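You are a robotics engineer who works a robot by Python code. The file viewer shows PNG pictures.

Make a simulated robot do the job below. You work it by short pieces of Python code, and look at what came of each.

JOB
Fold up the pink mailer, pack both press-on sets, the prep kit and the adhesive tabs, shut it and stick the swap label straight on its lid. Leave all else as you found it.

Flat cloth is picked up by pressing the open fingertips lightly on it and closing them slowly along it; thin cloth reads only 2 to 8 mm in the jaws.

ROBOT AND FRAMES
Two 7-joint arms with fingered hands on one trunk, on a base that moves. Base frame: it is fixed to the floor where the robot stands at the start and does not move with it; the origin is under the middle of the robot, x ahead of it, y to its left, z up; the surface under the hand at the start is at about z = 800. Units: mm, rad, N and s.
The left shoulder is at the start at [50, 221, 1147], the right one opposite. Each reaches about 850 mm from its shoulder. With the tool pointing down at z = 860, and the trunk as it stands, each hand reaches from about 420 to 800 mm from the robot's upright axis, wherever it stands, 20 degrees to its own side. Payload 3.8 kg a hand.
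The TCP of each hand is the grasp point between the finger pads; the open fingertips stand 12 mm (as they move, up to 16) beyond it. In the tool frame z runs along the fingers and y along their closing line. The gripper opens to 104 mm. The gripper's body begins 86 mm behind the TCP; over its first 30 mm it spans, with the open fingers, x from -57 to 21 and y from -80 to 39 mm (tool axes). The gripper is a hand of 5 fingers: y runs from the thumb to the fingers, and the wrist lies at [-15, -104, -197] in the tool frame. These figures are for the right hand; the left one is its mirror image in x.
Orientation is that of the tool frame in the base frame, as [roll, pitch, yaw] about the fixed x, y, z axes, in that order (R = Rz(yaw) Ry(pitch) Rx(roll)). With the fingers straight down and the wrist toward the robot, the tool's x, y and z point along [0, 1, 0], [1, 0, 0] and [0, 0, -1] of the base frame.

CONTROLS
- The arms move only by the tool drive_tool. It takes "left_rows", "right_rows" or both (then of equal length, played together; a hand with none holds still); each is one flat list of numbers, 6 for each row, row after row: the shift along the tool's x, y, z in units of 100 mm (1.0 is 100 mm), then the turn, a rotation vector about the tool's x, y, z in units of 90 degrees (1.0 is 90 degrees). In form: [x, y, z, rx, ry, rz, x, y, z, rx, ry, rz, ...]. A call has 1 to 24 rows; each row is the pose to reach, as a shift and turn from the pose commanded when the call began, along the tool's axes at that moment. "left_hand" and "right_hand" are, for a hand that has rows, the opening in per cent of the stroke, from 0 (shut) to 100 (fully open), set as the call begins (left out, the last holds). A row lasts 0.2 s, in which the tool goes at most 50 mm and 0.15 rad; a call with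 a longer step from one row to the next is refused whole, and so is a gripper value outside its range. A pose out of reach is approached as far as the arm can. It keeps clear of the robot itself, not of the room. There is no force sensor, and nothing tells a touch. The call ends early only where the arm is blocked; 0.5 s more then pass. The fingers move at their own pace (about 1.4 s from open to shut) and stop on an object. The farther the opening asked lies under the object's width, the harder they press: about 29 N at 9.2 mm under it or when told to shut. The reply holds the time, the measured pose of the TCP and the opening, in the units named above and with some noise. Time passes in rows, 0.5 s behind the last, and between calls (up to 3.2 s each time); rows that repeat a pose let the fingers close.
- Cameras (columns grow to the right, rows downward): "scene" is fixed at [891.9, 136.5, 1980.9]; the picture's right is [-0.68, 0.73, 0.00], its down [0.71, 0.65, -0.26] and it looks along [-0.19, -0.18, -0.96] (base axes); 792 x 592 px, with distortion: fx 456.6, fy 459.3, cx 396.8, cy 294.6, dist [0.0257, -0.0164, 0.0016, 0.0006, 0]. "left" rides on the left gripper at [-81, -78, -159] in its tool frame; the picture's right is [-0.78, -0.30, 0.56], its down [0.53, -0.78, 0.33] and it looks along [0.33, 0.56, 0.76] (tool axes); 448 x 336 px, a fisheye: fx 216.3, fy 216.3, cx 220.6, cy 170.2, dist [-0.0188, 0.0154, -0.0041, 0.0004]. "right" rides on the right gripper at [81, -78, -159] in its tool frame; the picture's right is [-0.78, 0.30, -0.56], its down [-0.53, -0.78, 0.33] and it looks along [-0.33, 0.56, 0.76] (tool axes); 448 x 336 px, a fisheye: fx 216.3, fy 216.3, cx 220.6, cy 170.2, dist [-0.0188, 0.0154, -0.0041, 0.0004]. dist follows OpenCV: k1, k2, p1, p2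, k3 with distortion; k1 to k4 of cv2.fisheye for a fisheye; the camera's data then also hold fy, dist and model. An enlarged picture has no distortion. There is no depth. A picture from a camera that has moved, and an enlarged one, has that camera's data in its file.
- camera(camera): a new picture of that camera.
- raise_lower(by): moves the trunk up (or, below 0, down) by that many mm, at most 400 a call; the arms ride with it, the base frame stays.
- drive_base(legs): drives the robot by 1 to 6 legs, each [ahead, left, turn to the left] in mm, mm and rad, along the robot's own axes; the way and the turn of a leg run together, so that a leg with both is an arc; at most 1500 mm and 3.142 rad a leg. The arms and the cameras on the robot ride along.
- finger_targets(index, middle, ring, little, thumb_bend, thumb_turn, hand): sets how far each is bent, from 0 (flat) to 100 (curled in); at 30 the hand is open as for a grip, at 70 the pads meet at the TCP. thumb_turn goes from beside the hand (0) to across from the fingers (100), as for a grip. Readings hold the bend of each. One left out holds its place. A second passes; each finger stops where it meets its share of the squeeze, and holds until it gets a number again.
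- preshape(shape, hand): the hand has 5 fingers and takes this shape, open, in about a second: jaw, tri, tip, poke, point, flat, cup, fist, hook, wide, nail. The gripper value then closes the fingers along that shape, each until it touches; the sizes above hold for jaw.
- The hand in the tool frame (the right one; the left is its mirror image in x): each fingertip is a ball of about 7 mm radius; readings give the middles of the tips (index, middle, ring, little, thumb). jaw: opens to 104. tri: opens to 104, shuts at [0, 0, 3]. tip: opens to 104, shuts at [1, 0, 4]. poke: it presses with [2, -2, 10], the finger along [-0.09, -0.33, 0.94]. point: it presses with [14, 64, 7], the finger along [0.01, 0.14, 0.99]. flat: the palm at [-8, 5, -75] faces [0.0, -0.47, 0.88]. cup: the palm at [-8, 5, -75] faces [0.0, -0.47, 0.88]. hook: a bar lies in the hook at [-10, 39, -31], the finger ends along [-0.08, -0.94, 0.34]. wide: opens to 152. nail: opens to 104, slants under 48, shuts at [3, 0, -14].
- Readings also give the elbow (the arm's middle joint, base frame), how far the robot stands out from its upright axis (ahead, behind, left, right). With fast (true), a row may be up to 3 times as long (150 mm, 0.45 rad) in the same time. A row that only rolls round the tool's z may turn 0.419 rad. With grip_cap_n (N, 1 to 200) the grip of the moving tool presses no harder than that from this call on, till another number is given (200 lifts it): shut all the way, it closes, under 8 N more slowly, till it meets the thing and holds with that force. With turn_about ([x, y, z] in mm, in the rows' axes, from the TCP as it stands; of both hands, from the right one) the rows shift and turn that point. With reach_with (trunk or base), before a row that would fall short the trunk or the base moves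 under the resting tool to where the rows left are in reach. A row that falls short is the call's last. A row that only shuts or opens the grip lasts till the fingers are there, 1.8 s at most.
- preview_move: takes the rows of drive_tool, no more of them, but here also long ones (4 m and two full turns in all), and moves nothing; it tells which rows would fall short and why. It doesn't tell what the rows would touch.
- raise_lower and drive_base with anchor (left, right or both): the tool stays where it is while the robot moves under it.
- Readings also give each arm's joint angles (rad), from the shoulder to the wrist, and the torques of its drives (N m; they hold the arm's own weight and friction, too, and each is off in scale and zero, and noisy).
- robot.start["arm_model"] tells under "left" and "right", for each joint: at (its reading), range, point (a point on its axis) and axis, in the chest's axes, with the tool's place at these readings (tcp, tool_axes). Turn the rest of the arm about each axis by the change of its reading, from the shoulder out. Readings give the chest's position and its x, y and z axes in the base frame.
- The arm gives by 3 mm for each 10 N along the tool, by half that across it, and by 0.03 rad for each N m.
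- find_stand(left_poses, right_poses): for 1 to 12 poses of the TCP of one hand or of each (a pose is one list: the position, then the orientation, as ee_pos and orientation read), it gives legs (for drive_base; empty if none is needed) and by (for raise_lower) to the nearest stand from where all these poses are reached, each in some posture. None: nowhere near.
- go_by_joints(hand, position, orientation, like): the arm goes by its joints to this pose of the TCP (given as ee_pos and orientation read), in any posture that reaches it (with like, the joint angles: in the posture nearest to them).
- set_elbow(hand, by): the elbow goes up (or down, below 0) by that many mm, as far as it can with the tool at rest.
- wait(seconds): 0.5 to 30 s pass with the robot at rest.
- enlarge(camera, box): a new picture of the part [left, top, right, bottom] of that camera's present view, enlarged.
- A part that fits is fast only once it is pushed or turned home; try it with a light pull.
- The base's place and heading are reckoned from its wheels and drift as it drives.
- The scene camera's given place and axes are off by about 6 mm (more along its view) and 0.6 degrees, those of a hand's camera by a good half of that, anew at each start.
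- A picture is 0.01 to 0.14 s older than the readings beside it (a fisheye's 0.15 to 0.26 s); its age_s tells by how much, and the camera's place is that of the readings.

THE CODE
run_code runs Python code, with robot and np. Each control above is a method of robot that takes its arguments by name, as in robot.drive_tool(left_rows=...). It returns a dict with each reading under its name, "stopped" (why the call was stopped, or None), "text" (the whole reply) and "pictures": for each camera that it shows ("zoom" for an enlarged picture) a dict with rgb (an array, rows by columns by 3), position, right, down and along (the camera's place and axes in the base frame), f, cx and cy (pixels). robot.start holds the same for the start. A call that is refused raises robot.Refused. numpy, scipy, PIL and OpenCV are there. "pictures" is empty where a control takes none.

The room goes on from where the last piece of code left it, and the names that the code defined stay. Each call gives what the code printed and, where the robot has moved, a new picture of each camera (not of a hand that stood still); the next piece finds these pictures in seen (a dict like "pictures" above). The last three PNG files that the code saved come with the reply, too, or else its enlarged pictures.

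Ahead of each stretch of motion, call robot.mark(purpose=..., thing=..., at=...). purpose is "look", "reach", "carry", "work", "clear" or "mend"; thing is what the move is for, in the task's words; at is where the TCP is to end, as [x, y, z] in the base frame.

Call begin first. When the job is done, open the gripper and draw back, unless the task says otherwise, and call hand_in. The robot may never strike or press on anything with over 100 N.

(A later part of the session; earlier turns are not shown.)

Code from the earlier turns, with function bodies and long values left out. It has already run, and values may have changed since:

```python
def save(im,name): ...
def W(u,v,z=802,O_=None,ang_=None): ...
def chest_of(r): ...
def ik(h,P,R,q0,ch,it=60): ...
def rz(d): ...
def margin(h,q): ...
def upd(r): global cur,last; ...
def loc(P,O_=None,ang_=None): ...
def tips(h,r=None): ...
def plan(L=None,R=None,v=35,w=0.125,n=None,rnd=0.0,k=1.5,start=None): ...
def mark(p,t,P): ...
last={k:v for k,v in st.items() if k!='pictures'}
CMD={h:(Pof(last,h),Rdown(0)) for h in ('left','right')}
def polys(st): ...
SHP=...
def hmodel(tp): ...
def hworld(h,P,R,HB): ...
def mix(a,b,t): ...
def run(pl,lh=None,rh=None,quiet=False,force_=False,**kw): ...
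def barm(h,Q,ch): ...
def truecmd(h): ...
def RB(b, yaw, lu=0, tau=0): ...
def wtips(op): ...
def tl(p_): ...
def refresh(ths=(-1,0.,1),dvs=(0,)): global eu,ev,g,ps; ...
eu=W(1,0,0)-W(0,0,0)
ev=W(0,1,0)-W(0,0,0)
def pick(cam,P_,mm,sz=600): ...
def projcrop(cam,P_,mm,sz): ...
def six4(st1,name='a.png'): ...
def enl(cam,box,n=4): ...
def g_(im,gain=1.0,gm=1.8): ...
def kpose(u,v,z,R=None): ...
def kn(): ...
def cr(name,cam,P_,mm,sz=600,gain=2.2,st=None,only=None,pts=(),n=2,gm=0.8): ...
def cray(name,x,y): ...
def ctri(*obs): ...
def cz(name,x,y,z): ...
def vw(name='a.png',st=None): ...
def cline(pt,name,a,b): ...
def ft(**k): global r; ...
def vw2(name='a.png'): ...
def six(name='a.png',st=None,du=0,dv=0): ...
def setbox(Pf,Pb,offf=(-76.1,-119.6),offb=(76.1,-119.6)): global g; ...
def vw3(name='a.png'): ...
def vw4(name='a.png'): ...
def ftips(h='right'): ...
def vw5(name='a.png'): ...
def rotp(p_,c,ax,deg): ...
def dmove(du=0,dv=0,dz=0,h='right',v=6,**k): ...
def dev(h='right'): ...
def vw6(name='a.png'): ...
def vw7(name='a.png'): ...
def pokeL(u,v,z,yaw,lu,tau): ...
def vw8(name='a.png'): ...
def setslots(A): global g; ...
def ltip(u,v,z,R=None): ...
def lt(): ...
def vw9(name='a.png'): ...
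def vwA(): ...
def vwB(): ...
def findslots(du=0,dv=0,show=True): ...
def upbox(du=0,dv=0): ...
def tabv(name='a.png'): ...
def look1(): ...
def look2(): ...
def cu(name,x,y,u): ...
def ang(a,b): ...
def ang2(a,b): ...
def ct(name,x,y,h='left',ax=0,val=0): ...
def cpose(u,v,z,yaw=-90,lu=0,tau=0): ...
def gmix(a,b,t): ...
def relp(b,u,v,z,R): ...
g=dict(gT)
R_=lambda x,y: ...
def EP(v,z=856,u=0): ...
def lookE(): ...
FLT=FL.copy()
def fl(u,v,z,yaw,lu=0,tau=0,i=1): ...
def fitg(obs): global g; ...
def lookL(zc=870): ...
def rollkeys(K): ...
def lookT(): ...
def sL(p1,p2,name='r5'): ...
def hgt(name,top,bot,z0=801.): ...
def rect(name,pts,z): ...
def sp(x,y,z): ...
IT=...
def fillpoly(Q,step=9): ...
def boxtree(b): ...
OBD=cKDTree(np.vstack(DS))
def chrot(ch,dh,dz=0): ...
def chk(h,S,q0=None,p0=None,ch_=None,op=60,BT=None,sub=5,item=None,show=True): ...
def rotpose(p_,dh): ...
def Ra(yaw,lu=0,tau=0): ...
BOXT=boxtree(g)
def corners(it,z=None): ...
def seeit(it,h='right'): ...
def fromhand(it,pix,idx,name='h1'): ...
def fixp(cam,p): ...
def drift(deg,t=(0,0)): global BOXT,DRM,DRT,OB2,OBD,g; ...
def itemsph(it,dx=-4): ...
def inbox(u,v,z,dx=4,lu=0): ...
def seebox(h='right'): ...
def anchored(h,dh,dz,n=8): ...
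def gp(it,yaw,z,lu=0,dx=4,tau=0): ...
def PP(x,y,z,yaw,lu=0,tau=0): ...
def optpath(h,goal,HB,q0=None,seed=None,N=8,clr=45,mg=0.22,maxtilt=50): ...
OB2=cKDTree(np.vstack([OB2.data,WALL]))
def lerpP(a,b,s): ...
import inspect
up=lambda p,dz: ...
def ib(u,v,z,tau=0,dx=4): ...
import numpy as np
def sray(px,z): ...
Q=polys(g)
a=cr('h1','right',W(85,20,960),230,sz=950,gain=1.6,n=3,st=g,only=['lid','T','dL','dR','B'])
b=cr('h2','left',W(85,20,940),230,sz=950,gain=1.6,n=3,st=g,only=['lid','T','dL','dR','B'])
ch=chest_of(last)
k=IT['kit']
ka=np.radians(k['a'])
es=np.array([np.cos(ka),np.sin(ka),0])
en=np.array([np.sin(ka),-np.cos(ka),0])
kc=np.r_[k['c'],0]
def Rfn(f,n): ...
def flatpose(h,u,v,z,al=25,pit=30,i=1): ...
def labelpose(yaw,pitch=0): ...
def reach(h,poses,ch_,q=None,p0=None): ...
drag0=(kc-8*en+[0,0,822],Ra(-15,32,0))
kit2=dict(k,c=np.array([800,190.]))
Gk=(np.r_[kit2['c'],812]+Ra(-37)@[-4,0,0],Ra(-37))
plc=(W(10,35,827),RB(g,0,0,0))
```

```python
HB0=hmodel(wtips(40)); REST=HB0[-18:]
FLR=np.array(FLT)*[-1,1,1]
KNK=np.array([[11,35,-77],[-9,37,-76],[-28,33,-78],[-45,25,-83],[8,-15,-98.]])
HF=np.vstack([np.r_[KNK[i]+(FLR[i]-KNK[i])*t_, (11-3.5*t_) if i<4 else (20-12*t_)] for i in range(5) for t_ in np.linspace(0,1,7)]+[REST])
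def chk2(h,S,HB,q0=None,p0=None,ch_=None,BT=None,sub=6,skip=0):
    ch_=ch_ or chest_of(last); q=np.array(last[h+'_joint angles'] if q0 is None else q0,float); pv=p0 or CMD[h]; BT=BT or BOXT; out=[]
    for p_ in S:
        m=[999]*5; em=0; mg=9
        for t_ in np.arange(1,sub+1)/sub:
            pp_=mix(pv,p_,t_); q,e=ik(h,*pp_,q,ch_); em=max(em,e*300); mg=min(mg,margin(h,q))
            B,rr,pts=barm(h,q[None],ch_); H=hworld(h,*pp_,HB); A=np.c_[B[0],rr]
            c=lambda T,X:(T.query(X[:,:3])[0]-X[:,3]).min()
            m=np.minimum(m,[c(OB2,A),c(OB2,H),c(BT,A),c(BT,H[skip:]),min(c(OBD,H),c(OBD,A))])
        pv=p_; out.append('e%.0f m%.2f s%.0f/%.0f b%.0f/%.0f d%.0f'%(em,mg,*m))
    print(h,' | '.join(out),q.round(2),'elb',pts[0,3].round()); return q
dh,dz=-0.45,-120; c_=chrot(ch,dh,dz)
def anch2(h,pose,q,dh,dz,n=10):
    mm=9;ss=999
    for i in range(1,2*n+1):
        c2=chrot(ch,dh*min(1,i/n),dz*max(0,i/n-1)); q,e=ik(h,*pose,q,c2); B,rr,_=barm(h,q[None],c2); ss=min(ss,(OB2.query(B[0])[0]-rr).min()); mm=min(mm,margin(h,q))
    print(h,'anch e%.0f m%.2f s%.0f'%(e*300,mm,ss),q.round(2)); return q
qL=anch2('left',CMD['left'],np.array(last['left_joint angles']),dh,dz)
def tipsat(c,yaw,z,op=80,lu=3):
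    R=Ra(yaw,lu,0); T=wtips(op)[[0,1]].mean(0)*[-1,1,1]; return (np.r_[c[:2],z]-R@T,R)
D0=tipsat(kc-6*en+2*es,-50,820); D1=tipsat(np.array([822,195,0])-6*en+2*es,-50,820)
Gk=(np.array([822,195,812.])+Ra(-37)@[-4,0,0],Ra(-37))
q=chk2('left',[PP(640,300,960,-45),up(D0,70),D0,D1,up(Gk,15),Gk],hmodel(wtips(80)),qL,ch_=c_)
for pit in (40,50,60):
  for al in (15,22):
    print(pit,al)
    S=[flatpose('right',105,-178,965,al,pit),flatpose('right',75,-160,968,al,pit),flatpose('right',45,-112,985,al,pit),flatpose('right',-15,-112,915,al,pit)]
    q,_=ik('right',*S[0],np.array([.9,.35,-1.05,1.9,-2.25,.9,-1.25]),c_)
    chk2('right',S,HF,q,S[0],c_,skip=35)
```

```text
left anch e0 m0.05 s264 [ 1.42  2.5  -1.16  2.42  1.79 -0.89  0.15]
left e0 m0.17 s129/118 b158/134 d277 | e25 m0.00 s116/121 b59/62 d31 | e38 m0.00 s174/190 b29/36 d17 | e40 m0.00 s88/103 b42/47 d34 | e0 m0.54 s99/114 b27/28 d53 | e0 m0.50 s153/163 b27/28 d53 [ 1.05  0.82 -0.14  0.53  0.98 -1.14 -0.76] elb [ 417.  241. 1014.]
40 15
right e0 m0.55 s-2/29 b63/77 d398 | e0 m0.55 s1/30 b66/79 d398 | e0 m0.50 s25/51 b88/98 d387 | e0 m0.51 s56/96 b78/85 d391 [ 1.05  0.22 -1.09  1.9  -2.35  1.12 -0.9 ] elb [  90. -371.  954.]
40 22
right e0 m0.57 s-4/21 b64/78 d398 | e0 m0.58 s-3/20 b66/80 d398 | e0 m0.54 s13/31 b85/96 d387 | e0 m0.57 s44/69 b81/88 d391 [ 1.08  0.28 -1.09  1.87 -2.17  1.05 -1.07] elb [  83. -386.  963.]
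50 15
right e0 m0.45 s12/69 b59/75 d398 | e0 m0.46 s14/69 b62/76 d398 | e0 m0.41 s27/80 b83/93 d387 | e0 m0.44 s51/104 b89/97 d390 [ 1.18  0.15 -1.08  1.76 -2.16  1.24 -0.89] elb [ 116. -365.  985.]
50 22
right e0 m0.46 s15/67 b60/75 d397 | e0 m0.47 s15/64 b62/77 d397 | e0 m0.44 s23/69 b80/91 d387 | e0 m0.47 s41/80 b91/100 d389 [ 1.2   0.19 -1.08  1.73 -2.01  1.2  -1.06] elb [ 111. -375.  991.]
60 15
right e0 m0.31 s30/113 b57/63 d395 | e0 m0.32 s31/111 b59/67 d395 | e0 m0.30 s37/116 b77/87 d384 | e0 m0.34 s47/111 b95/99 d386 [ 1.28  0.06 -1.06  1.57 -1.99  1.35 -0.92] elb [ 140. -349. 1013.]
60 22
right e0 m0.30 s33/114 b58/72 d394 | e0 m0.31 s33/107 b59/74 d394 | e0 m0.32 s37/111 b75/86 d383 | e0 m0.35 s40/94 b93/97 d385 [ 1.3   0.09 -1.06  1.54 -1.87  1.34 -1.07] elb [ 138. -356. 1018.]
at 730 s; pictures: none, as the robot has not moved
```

```python
Lp=PP(630,270,975,-40)
Rp=flatpose('right',75,-205,985,20,62)
print('Rp TCP',loc(Rp[0]).round(),Rp[1].round(2))
mid=(W(-15,-120,975),mix(CMD['right'],Rp,0.35)[1])
qR0=chk2('right',[mid,Rp],hmodel(wtips(66)))
qL0=chk2('left',[Lp],hmodel(wtips(80)))
for dh,dz in ((-0.55,-130),(-0.62,-130),(-0.62,-90),(-0.7,-110)):
    print('---',dh,dz); c_=chrot(ch,dh,dz)
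    qL=anch2('left',Lp,qL0,dh,dz); qR=anch2('right',Rp,qR0,dh,dz)
    D0=tipsat(kc-8*en+2*es,-48,820,80,4); D1=tipsat(np.array([822,195,0])-8*en+2*es,-48,820,80,4)
    q=chk2('left',[up(D0,70),D0,D1,up(Gk,15),Gk,up(Gk,60),PP(640,250,960,-30),(W(-10,60,960),plc[1]),plc],hmodel(wtips(70)),qL,Lp,ch_=c_)
    S=[flatpose('right',105,-178,965,20,60),flatpose('right',75,-160,968,20,60),flatpose('right',45,-112,985,20,60),flatpose('right',-15,-112,915,20,60)]
    chk2('right',S,HF,qR,Rp,c_,skip=35)
```

```text
Rp TCP [  24. -154. 1064.] [[ 0.88  0.44  0.18]
 [ 0.04 -0.45  0.89]
 [ 0.47 -0.78 -0.41]]
right e0 m0.50 s47/134 b59/36 d348 | e0 m0.68 s66/114 b71/44 d409 [ 1.22  0.85 -1.04  1.68 -1.67  1.18 -1.15] elb [ 171. -451. 1151.]
left e0 m0.41 s170/157 b141/111 d275 [ 1.41  1.11 -1.4   1.36  1.72 -0.91 -0.41] elb [ 244.  441. 1192.]
--- -0.55 -130
left anch e0 m0.46 s170 [ 1.32  2.1  -1.19  1.72  1.99 -1.05 -0.41]
right anch e0 m0.29 s69 [ 1.65 -0.11 -1.07  0.82 -1.55  1.41 -1.5 ]
left e0 m0.34 s143/148 b58/59 d37 | e5 m0.00 s170/184 b21/33 d22 | e27 m0.00 s87/98 b45/45 d39 | e27 m0.00 s99/109 b33/28 d55 | e19 m0.00 s156/163 b32/28 d55 | e22 m0.00 s159/166 b33/28 d54 | e152 m0.00 s105/157 b78/68 d90 | e233 m0.00 s143/206 b54/40 d170 | e234 m0.00 s170/287 b-21/3 d84 [ 1.51  0.43  0.19  0.03 -0.08 -1.29 -0.1 ] elb [ 448.   84. 1088.]
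right e0 m0.13 s53/112 b57/69 d394 | e0 m0.15 s52/108 b59/73 d394 | e0 m0.21 s56/112 b76/86 d383 | e0 m0.25 s53/98 b94/97 d386 [ 1.46  0.01 -1.22  1.44 -1.72  1.22 -1.06] elb [ 123. -354. 1051.]
--- -0.62 -130
left anch e0 m0.34 s170 [ 1.3   2.23 -1.22  1.74  2.06 -1.01 -0.46]
right anch e0 m0.15 s73 [ 1.69 -0.25 -1.06  0.65 -1.53  1.41 -1.59]
left e0 m0.47 s143/148 b58/59 d37 | e0 m0.41 s168/184 b32/33 d22 | e0 m0.49 s83/98 b44/45 d39 | e0 m0.58 s95/109 b27/28 d55 | e0 m0.79 s154/163 b27/28 d55 | e0 m0.81 s156/166 b27/28 d54 | e0 m0.31 s154/157 b69/68 d90 | e0 m0.25 s211/206 b66/40 d248 | e0 m0.25 s258/287 b29/3 d249 [ 0.26  1.85 -0.55  2.19  0.9  -0.87  1.36] elb [ 377.  340. 1161.]
right e5 m0.00 s67/112 b59/69 d394 | e1 m0.00 s76/108 b60/73 d394 | e0 m0.16 s88/112 b76/86 d383 | e0 m0.21 s86/98 b94/97 d386 [ 1.92 -0.04 -1.73  1.37 -1.1   0.82 -1.19] elb [ 102. -345. 1169.]
--- -0.62 -90
left anch e0 m0.34 s170 [ 1.31  2.22 -1.34  1.76  2.05 -0.91 -0.49]
right anch e0 m0.19 s79 [ 1.61 -0.21 -1.1   0.74 -1.56  1.36 -1.58]
left e0 m0.48 s143/148 b58/59 d37 | e3 m0.15 s167/184 b32/33 d22 | e26 m0.00 s85/98 b45/45 d39 | e26 m0.00 s97/109 b34/28 d55 | e20 m0.00 s155/163 b33/28 d55 | e26 m0.00 s158/166 b34/28 d54 | e159 m0.00 s89/157 b79/68 d90 | e248 m0.00 s126/206 b68/40 d149 | e247 m0.00 s170/287 b-28/3 d71 [ 1.39  0.52  0.26  0.03 -0.03 -1.2  -0.16] elb [ 459.   82. 1100.]
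right e1 m0.00 s70/112 b58/69 d394 | e0 m0.05 s82/108 b59/73 d394 | e0 m0.19 s94/112 b76/86 d383 | e0 m0.23 s88/98 b94/97 d386 [ 1.85 -0.04 -1.76  1.38 -1.18  0.77 -1.18] elb [ 106. -348. 1187.]
--- -0.7 -110
left anch e0 m0.21 s170 [ 1.3   2.35 -1.33  1.76  2.12 -0.95 -0.54]
right anch e0 m0.00 s83 [ 1.77 -0.4  -1.26  0.43 -1.29  1.35 -1.73]
left e0 m0.34 s143/148 b58/59 d37 | e0 m0.50 s167/184 b32/33 d22 | e0 m0.22 s83/98 b44/45 d39 | e0 m0.30 s95/109 b27/28 d55 | e0 m0.69 s153/163 b27/28 d55 | e0 m0.72 s155/166 b27/28 d54 | e0 m0.19 s153/157 b69/68 d90 | e0 m0.00 s211/206 b66/40 d248 | e0 m0.03 s286/287 b29/3 d249 [ 0.1   2.09 -0.62  2.23  0.76 -0.65  1.68] elb [ 391.  288. 1243.]
right e34 m0.00 s72/112 b73/69 d394 | e30 m0.00 s74/108 b70/73 d394 | e0 m0.01 s89/112 b76/86 d383 | e0 m0.09 s84/98 b94/97 d386 [ 1.79 -0.13 -1.63  1.29 -1.23  0.88 -1.22] elb [  96. -335. 1153.]
at 730 s; pictures: none, as the robot has not moved
```

```python
dh,dz=-0.6,-135; c_=chrot(ch,dh,dz)
for (u_,v_,z_,al,pit) in ((50,-225,975,20,55),(40,-215,975,20,50),(60,-215,985,15,50)):
    Rp=flatpose('right',u_,v_,z_,al,pit); print('Rp TCP',loc(Rp[0]).round())
    mid=(W(-15,-120,975),mix(CMD['right'],Rp,0.35)[1])
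    qR0=chk2('right',[mid,Rp],HF); qR=anch2('right',Rp,qR0,dh,dz)
    S=[flatpose('right',105,-178,965,20,pit),flatpose('right',75,-160,968,20,pit),flatpose('right',45,-112,985,20,pit),flatpose('right',-15,-112,915,20,pit)]
    chk2('right',S,HF,qR,Rp,c_,skip=35)
```

```text
Rp TCP [ -10. -177. 1050.]
right e0 m0.49 s46/125 b59/-5 d311 | e0 m0.59 s64/64 b77/6 d397 [ 1.13  1.06 -1.06  1.92 -1.72  0.97 -1.12] elb [ 118. -483. 1155.]
right anch e0 m0.47 s61 [ 1.55  0.07 -1.1   1.2  -1.56  1.28 -1.42]
right e0 m0.16 s41/66 b59/74 d396 | e0 m0.18 s41/87 b61/75 d396 | e0 m0.23 s49/92 b78/89 d385 | e0 m0.27 s60/91 b95/104 d388 [ 1.47  0.02 -1.27  1.5  -1.74  1.12 -1.07] elb [ 105. -361. 1047.]
Rp TCP [ -26. -169. 1046.]
right e0 m0.49 s46/119 b59/-5 d311 | e0 m0.49 s47/46 b79/8 d397 [ 1.1   1.11 -1.09  2.02 -1.82  0.86 -1.05] elb [ 104. -489. 1155.]
right anch e0 m0.54 s47 [ 1.5   0.15 -1.12  1.38 -1.6   1.18 -1.37]
right e0 m0.27 s30/46 b60/75 d397 | e0 m0.28 s32/65 b62/76 d397 | e0 m0.30 s44/72 b81/91 d387 | e0 m0.34 s61/87 b90/99 d390 [ 1.44  0.08 -1.29  1.6  -1.82  1.04 -1.04] elb [  93. -373. 1037.]
Rp TCP [  -2. -164. 1056.]
right e0 m0.49 s45/120 b60/-5 d311 | e0 m0.53 s63/59 b79/5 d399 [ 1.12  1.05 -1.08  1.98 -1.91  0.91 -0.93] elb [ 120. -481. 1151.]
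right anch e0 m0.49 s59 [ 1.52  0.09 -1.11  1.3  -1.67  1.18 -1.29]
right e0 m0.26 s29/57 b60/75 d397 | e0 m0.28 s30/65 b62/76 d397 | e0 m0.29 s42/72 b81/91 d387 | e0 m0.33 s60/87 b90/99 d390 [ 1.41  0.07 -1.26  1.6  -1.84  1.06 -1.04] elb [  93. -371. 1030.]
at 730 s; pictures: none, as the robot has not moved
```

```python
Rp=flatpose('right',40,-215,975,20,50); mid=(W(-15,-120,975),mix(CMD['right'],Rp,0.35)[1])
chk2('right',[mid,Rp],hmodel(wtips(66)))
mark('reach','prep kit',D0[0])
r=run(plan(L=[Lp],R=[mid,Rp],v=35),lh=53)
r=upd(robot.drive_base(legs=[[0,0,-0.6]],anchor='both')); print(r['stopped'],r['robot x, y, heading'])
if r['stopped'] is None:
    r=upd(robot.raise_lower(by=-135,anchor='both')); print(r['stopped'],r['chest position'],r['chest axes'])
for h in ('left','right'): CMD[h]=truecmd(h); print(h,r[h+'_joint angles'],r[h+'_elbow'])
ch=chest_of(last)
a=cr('s1','scene',tips('left').mean(0),90,sz=800,gain=1.8,n=2,pts=tips('left')); b=cr('s2','scene',tips('right').mean(0),90,sz=800,gain=1.8,n=2,pts=tips('right')); save(np.hstack([a,b]),'a.png')
```

```text
right e0 m0.49 s46/119 b59/36 d348 | e0 m0.49 s47/46 b79/53 d414 [ 1.1   1.11 -1.09  2.02 -1.82  0.86 -1.05] elb [ 104. -489. 1155.]
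L loc [-24.6 286.6 974.3] dev [ 1.3  0.2 -0.7] drot [0.1 0.2 0.1] open 78.9 q [ 1.38  1.1  -1.34  1.35  1.7  -0.93 -0.41] elb [ 244.  442. 1187.]
R loc [ -26.4 -169.4 1045.8] dev [-0.6  0.1 -0.2] drot [-0.1 -0.2  0.1] open 65.7 q [ 1.07  1.1  -1.06  2.03 -1.83  0.87 -1.05] elb [ 106. -488. 1149.]
  sign clr 45 chest [-9.6, 1.3, 1225.3] t 733.6 stopped None
None [-1.3, -1.1, -0.72]
None [27.3, -23.9, 1083.2] [[0.7317, -0.6418, -0.2295], [0.6594, 0.7518, -0.0002], [0.1726, -0.1512, 0.9733]]
left 30 res 1.0 dP [-5.8  6.5 -0.2] dR [-0.1  0.   0.8] meas-cmd [ 1.1 -1.1  0.7]
left [1.403, 2.346, -1.187, 1.778, 2.189, -1.031, -0.559] [227.6, 396.8, 1154.8]
right 30 res 1.1 dP [-0.1  7.7  0.9] dR [0.1 0.1 0.6] meas-cmd [-0.9 -0.6  1.5]
right [1.632, 0.187, -1.066, 1.576, -1.677, 1.237, -1.203] [109.7, -427.5, 1040.7]
at 742 s; pictures: scene, right, left, a.png
```

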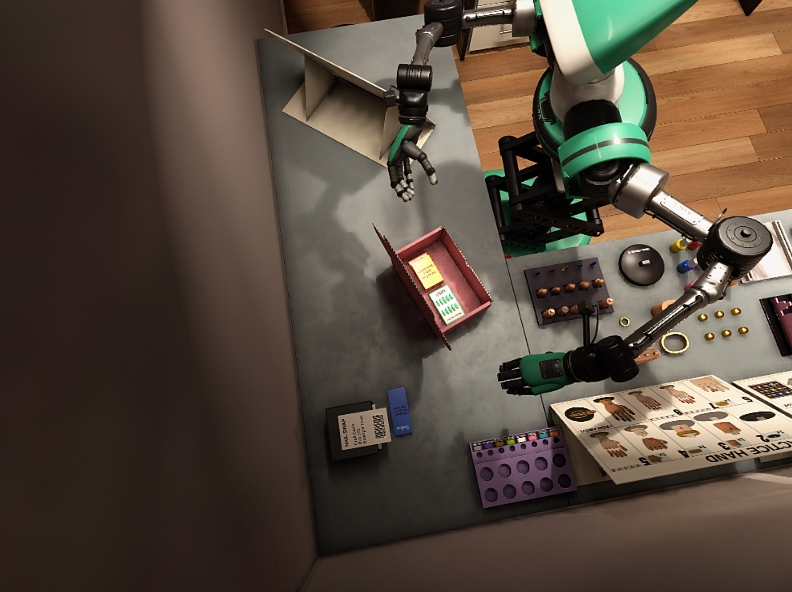

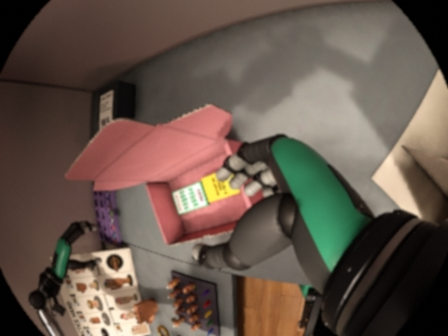

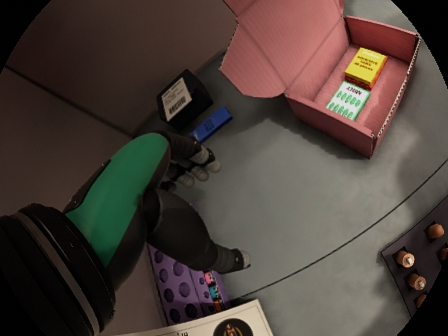

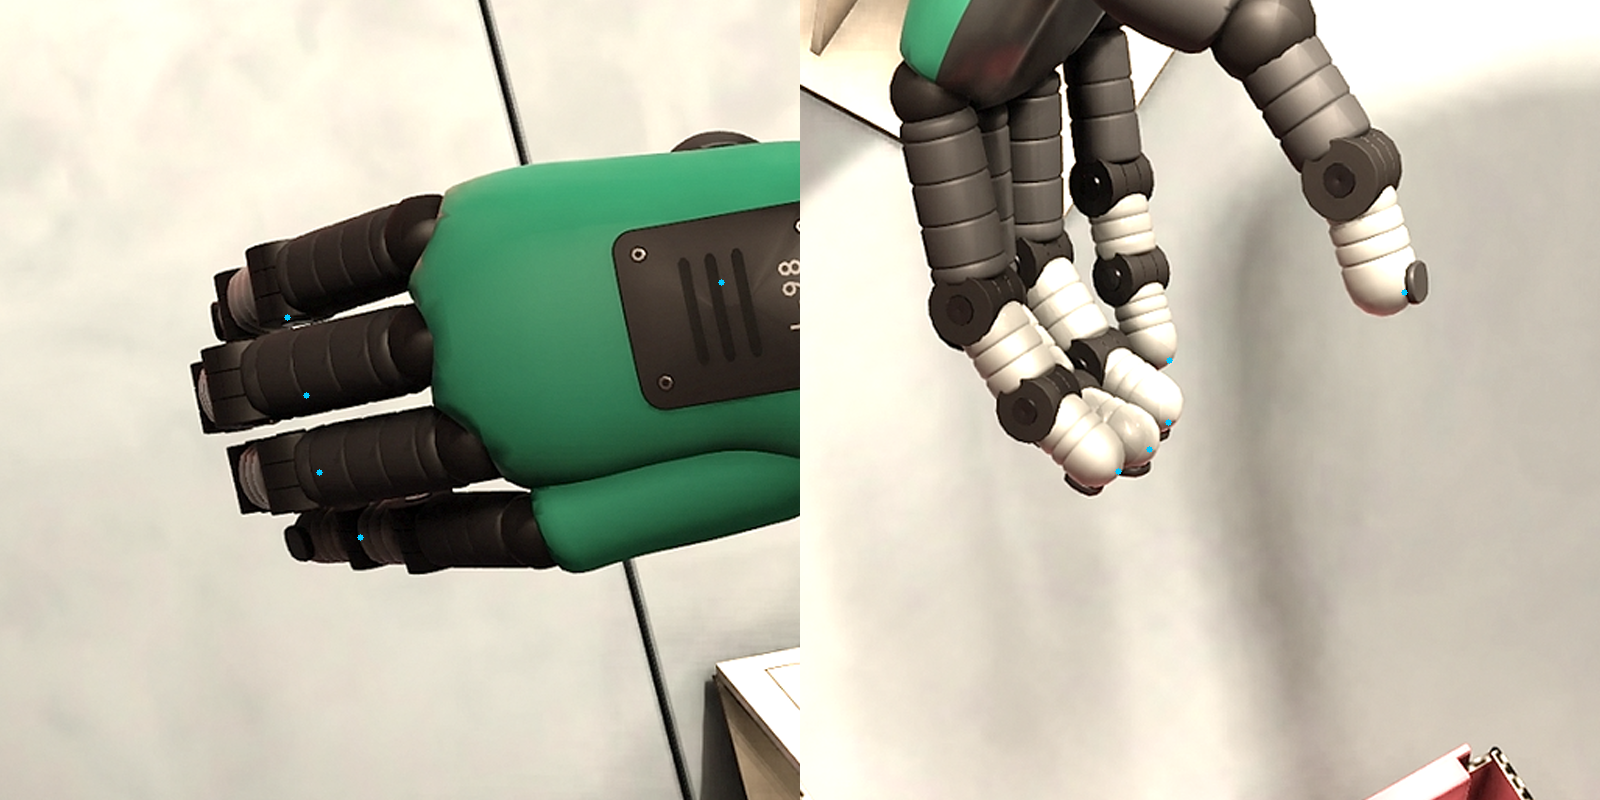

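```python
drift(0.7,(-2,0))
k=IT['kit']
box_pts=[W(u_,v_,878) for u_ in (-74.5,74.5) for v_ in (-119.5,119.5)]
a=cr('h1','left',np.r_[k['c'],830],110,sz=630,gain=2.5,n=3,pts=corners(k))
b=cr('h2','left',W(0,60,860),170,sz=630,gain=1.5,n=3,st=g,only=['F','B','dL','oL','lid'])
c=cr('h3','right',W(20,-30,900),190,sz=630,gain=1.0,n=3,st=g,only=['F','B','dL','dR','oL','lid','T'])
d=cr('s2','scene',tips('right').mean(0),70,sz=630,gain=1.5,n=2,pts=tips('right'))
e=cr('s3','scene',W(0,0,878),150,sz=630,gain=1.7,n=2,pts=box_pts)
f=cr('s4','scene',W(100,0,1000),200,sz=630,gain=2.0,n=2,st=g,only=['dL','dR','T'])
save(np.vstack([np.hstack([a,b,c]),np.hstack([d,e,f])]),'a.png')
```

```text
at 742 s; pictures: a.png
```

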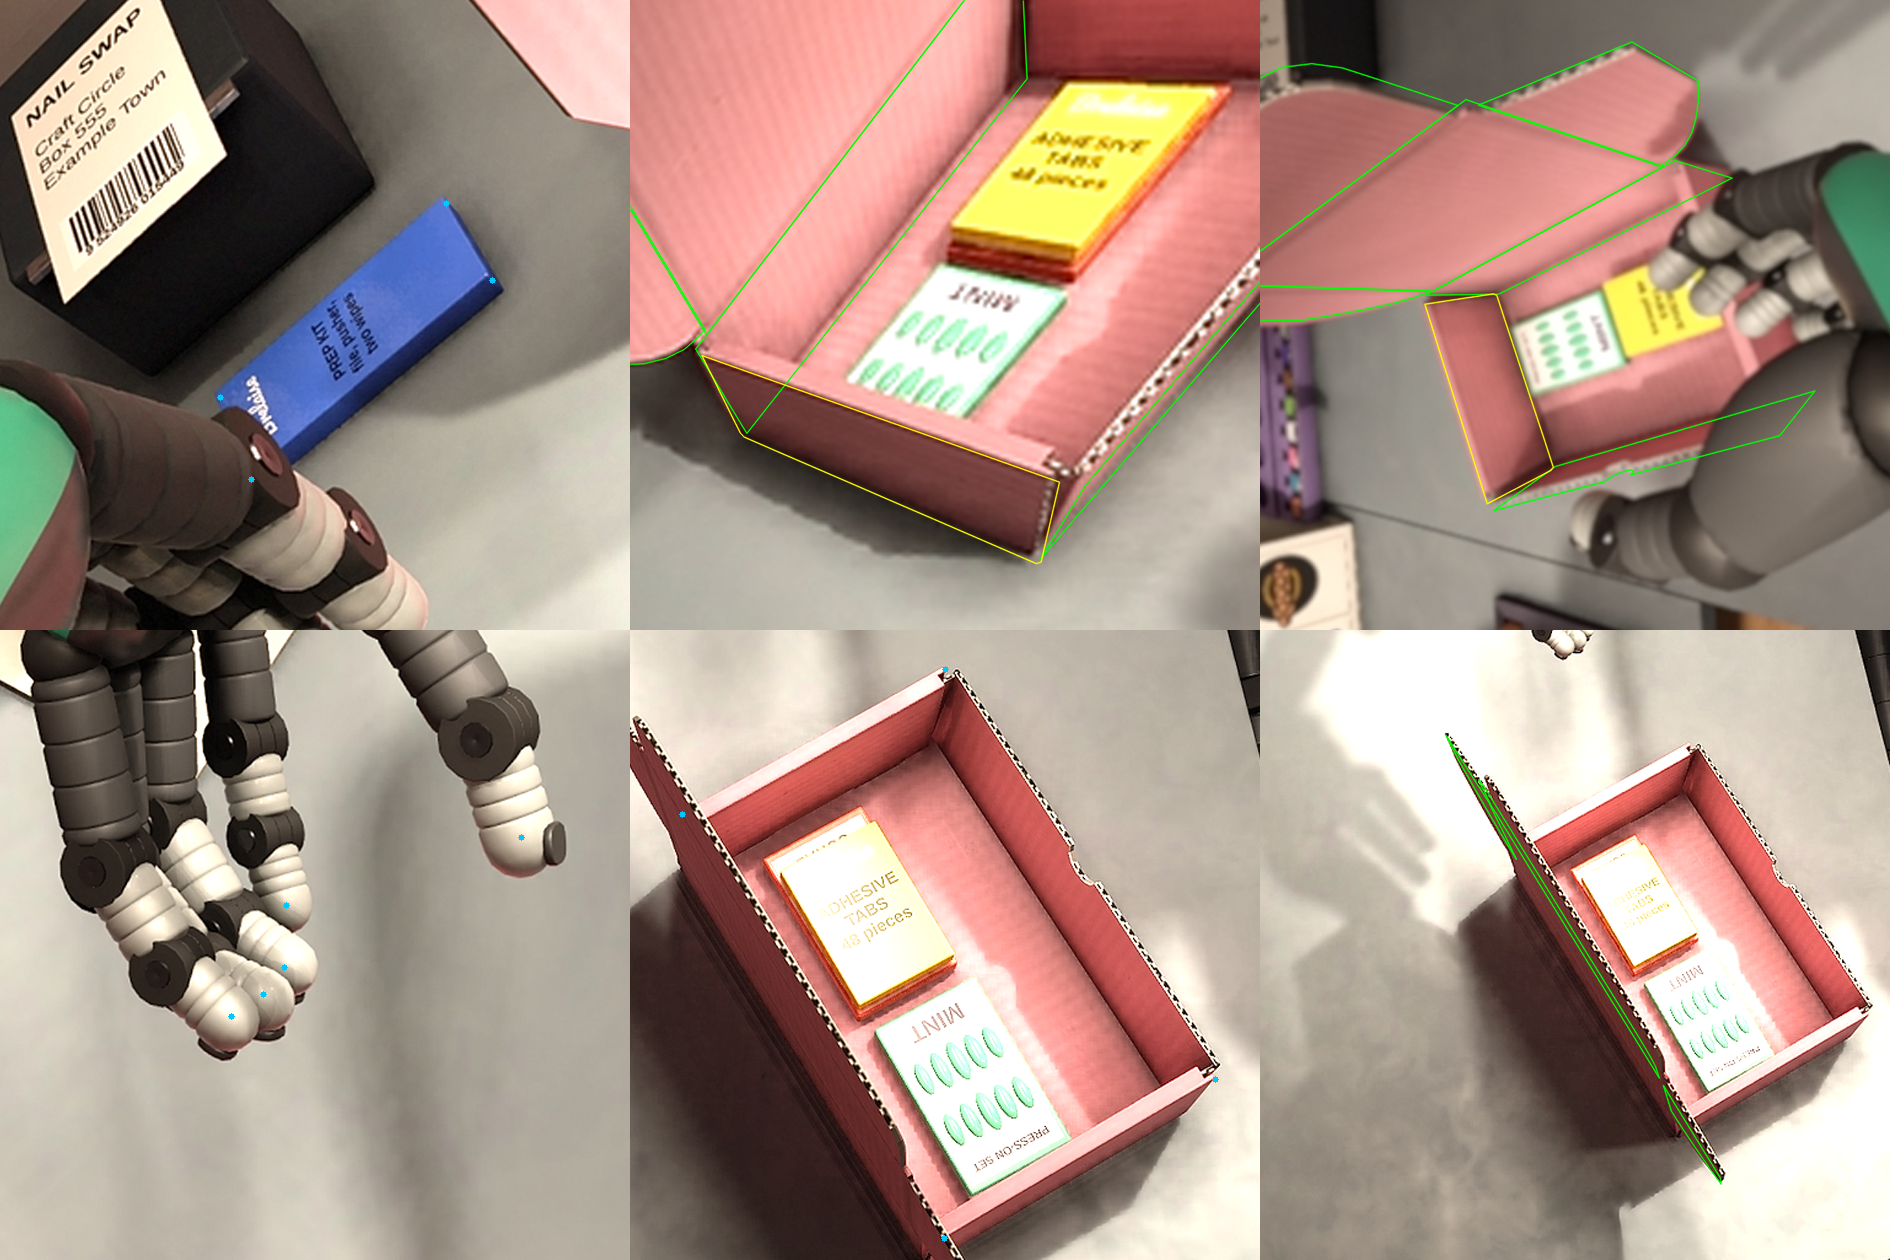

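```python
Pm=np.r_[k['c'],850]+[45,0,0]
a=cr('h1','left',Pm,120,sz=950,gain=2.2,n=4); b=cr('s1','scene',Pm,120,sz=950,gain=1.8,n=3); save(np.hstack([a,b]),'a.png')
```

```text
(*obs)
at 742 s; pictures: a.png
```

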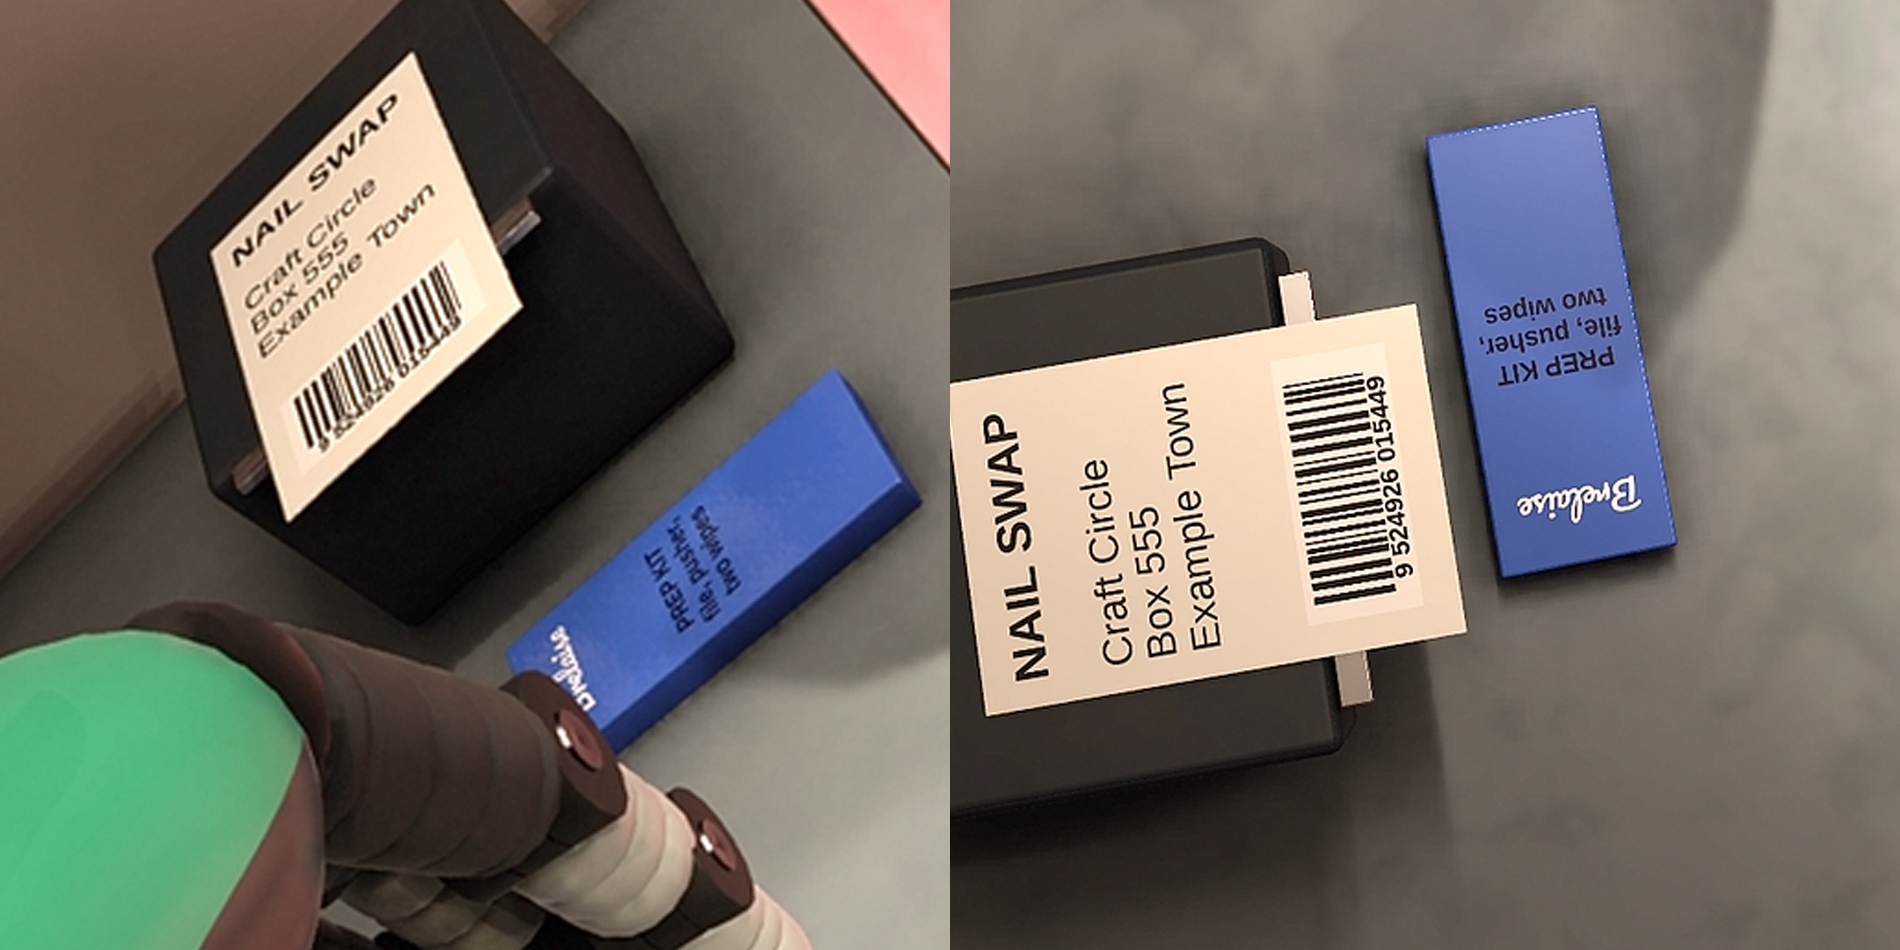

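```python
ka=np.radians(k['a']); es=np.array([np.cos(ka),np.sin(ka),0]); en=np.array([np.sin(ka),-np.cos(ka),0]); kc=np.r_[k['c'],0]
sn=lambda X:np.array([(X-kc)@es,(X-kc)@en,X[2]]).round(1)
LB={}
for nm,a_,b_ in (('lab near-s-',(522,307),(1417-950,303)),('lab near s+',(286,522),(1467-950,632)),('lab far s+',(211,256),(986-950,716)),('bar',(541,218),(1307-950,271)),('kit far s-',(836,369),(1428-950,137)),('kit near s-',(905,479),(1597-950,106)),('kit far s+',(507,652),(1502-950,578))):
    X,e=ctri(('h1',*a_),('s1',*b_)); LB[nm]=X; print(nm,X.round(1),sn(X),e)
print('kit bottom',sn(cz('h1',921,503,802)),sn(cz('h1',921,503,800)))
D0=tipsat(kc-8*en+2*es,-48,820,80,4); K1=np.array([818,205,0.]); D1=tipsat(K1-8*en+2*es,-48,820,80,4)
Gk=(K1+[0,0,812]+Ra(-37)@[-4,0,0],Ra(-37))
q=chk2('left',[up(D0,70),D0,D1,up(Gk,15),Gk,up(Gk,60),PP(640,250,960,-30),(W(-10,60,960),RB(g,0,0,0)),(W(10,35,827),RB(g,0,0,0))],hmodel(wtips(70)))
```

```text
lab near-s- [892.1 109.4 878.4] [-12.8  30.6 878.4] [0.2, 0.2]
lab near s+ [938.7 169.8 878.4] [ 63.4  32.  878.4] [0.1, 0.1]
lab far s+ [1029.1  100.8  878.7] [ 61.8 145.8 878.7] [0.3, 0.3]
bar [904.7  84.9 875.8] [-25.   55.3 875.8] [0.2, 0.2]
kit far s- [860.   80.9 814.2] [-54.9  21.8 814.2] [0.2, 0.2]
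kit near s- [824.6 106.7 813.7] [-55.2 -22.  813.7] [0.6, 0.6]
kit far s+ [925.8 168.4 813.7] [ 54.6  22.5 813.7] [0.3, 0.3]
kit bottom [-54.1 -19.  802. ] [-53.8 -17.  800. ]
left e0 m0.35 s142/147 b60/61 d37 | e0 m0.77 s158/184 b35/36 d22 | e0 m0.37 s83/98 b47/48 d39 | e0 m0.44 s95/109 b29/30 d54 | e0 m0.85 s154/163 b29/30 d54 | e0 m0.87 s156/166 b29/30 d54 | e0 m0.19 s155/159 b67/64 d88 | e0 m0.00 s216/210 b65/36 d243 | e0 m0.00 s286/287 b28/3 d249 [ 0.29  2.22 -0.54  2.34  0.87 -0.61  1.64] elb [ 372.  288. 1241.]
at 742 s; pictures: none, as the robot has not moved
```

```python
mark('reach','prep kit',D0[0])
r=run(plan(L=[up(D0,70),up(D0,20),up(D0,-1)],v=30))
print([sn(x) for x in tips('left')])
a=cr('h1','left',np.r_[k['c'],825],85,sz=900,gain=2.2,n=2,pts=tips('left')); b=cr('s1','scene',np.r_[k['c'],825],110,sz=900,gain=1.8,n=2,pts=tips('left')); save(np.hstack([a,b]),'a.png')
```

```text
L loc [206.3 250.9 819.5] dev [ 0.4 -0.2  0.2] drot [-0.2 -0.1  0.1] open 78.9 q [ 1.19  1.4  -1.02  0.83  2.09 -0.96 -0.93] elb [ 441.  284. 1046.]
R loc [ -23.8 -167.9 1046.8] dev [ 0.2 -0.4 -0.1] drot [-0.  -0.1 -0. ] open 65.7 q [ 1.63  0.19 -1.07  1.57 -1.68  1.24 -1.2 ] elb [ 111. -430. 1038.]
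  sign clr 50 chest [26.9, -23.7, 1083.3] t 744.6 stopped None
[array([ -6.1,  -8.9, 818.6]), array([ 10.7,  -6.2, 819.2]), array([ 26.6,  -1.5, 823.5]), array([ 41.8,  -1.9, 836.3]), array([  18.8, -100.2,  812.7])]
at 745 s; pictures: scene, left, a.png
```

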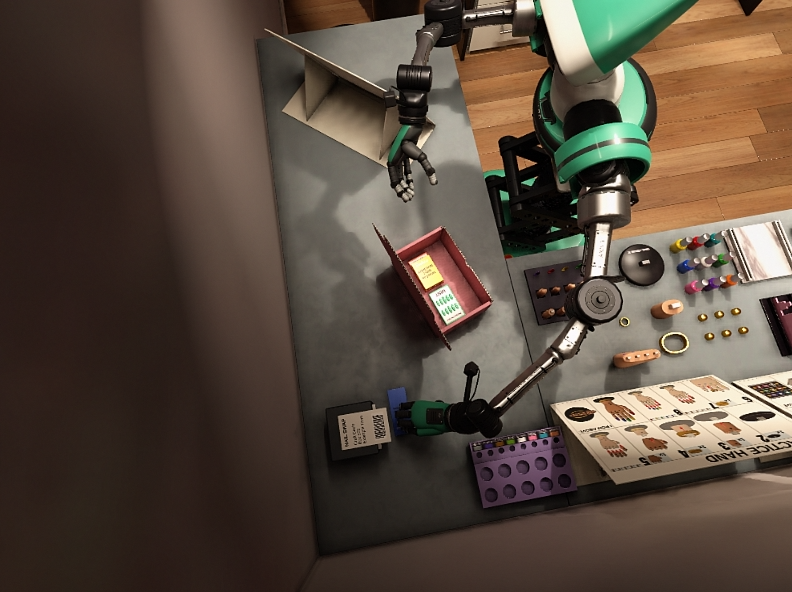

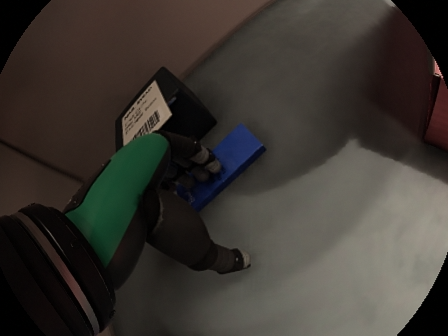

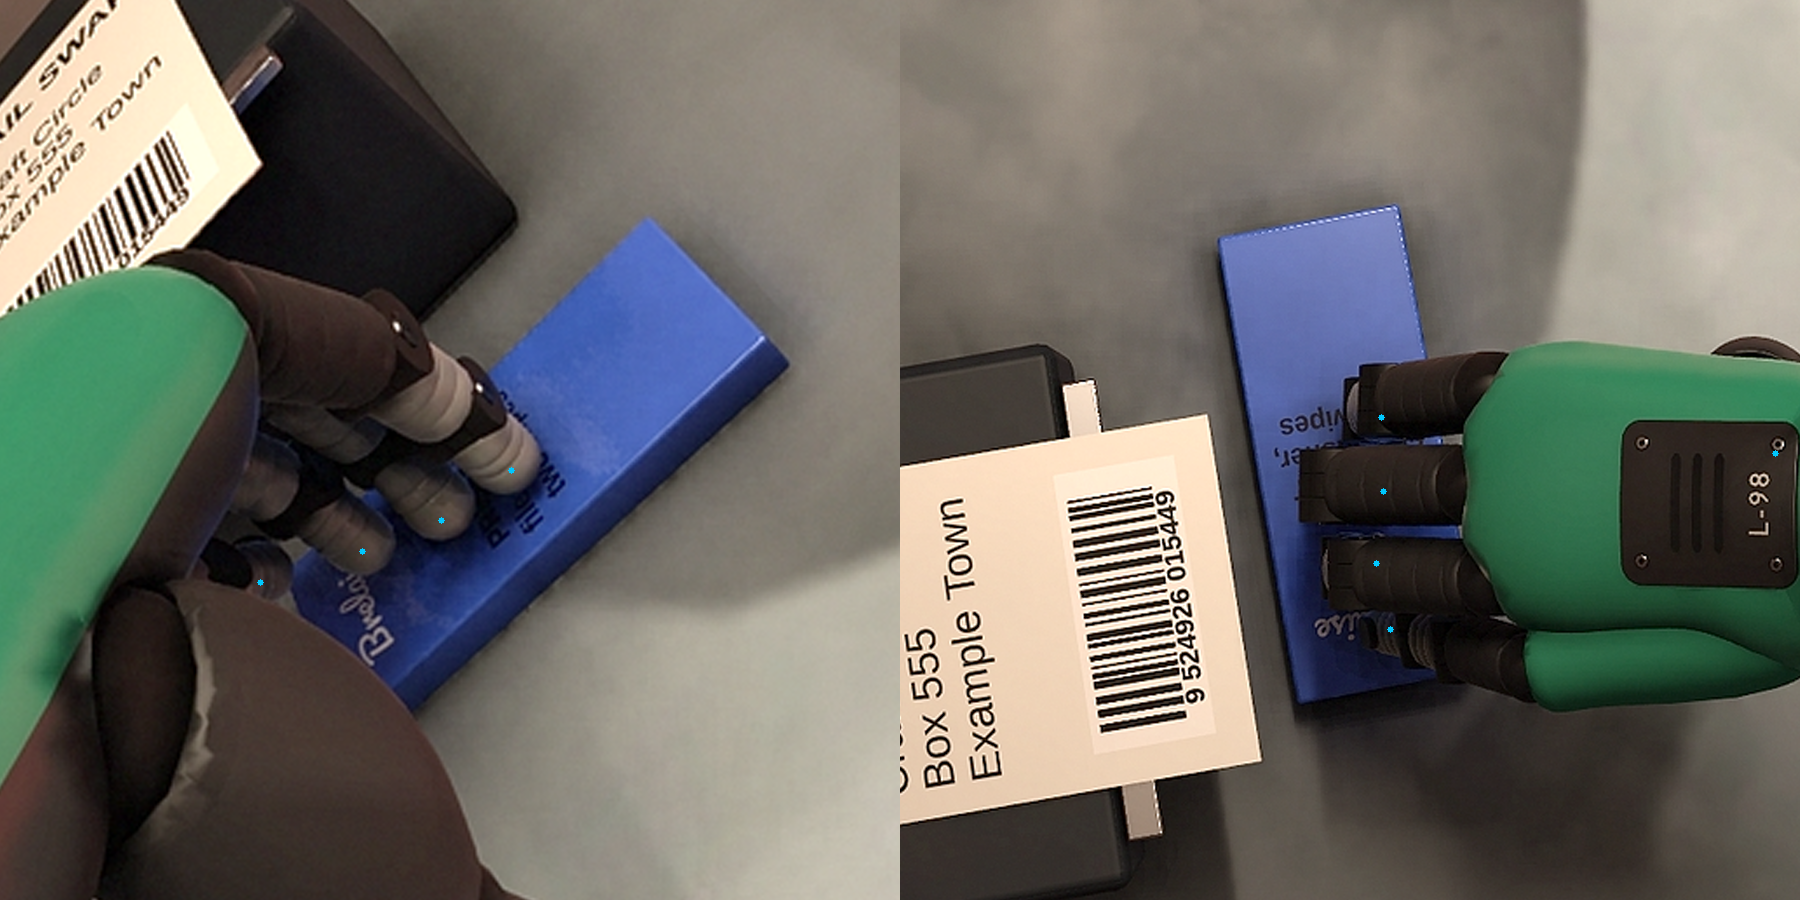

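```python
Da=tipsat(kc-8*en+2*es,-48,816.5,80,2.5); Db=tipsat(K1-8*en+2*es,-48,816.5,80,2.5)
mark('work','prep kit',Db[0])
r=run(plan(L=[Da,Db],v=16))
print([sn(x) for x in tips('left')])
a=cr('h1','left',K1+[0,0,820],85,sz=900,gain=2.2,n=2,pts=tips('left')); b=cr('s1','scene',K1+[0,0,820],110,sz=900,gain=1.8,n=2,pts=tips('left')); save(np.hstack([a,b]),'a.png')
```

```text
L loc [131.9 297.9 820.8] dev [-0.1 -1.1  2.7] drot [-0.3 -0.3 -0.1] open 78.2 q [ 1.02  1.71 -1.15  1.09  2.46 -0.85 -1.06] elb [ 397.  338. 1093.]
R loc [ -23.9 -168.2 1046.7] dev [ 0.2 -0.6 -0.2] drot [-0.  -0.1 -0. ] open 65.7 q [ 1.63  0.19 -1.07  1.57 -1.68  1.24 -1.2 ] elb [ 111. -430. 1038.]
  sign clr 48 chest [26.4, -24.8, 1081.3] t 746.5 stopped None
[array([ 12.6, -94.9, 818.9]), array([ 29.4, -92.1, 819.5]), array([ 45.2, -87.3, 823.8]), array([ 60.3, -87.4, 836.8]), array([  37.8, -186.2,  815. ])]
at 747 s; pictures: scene, left, a.png
```

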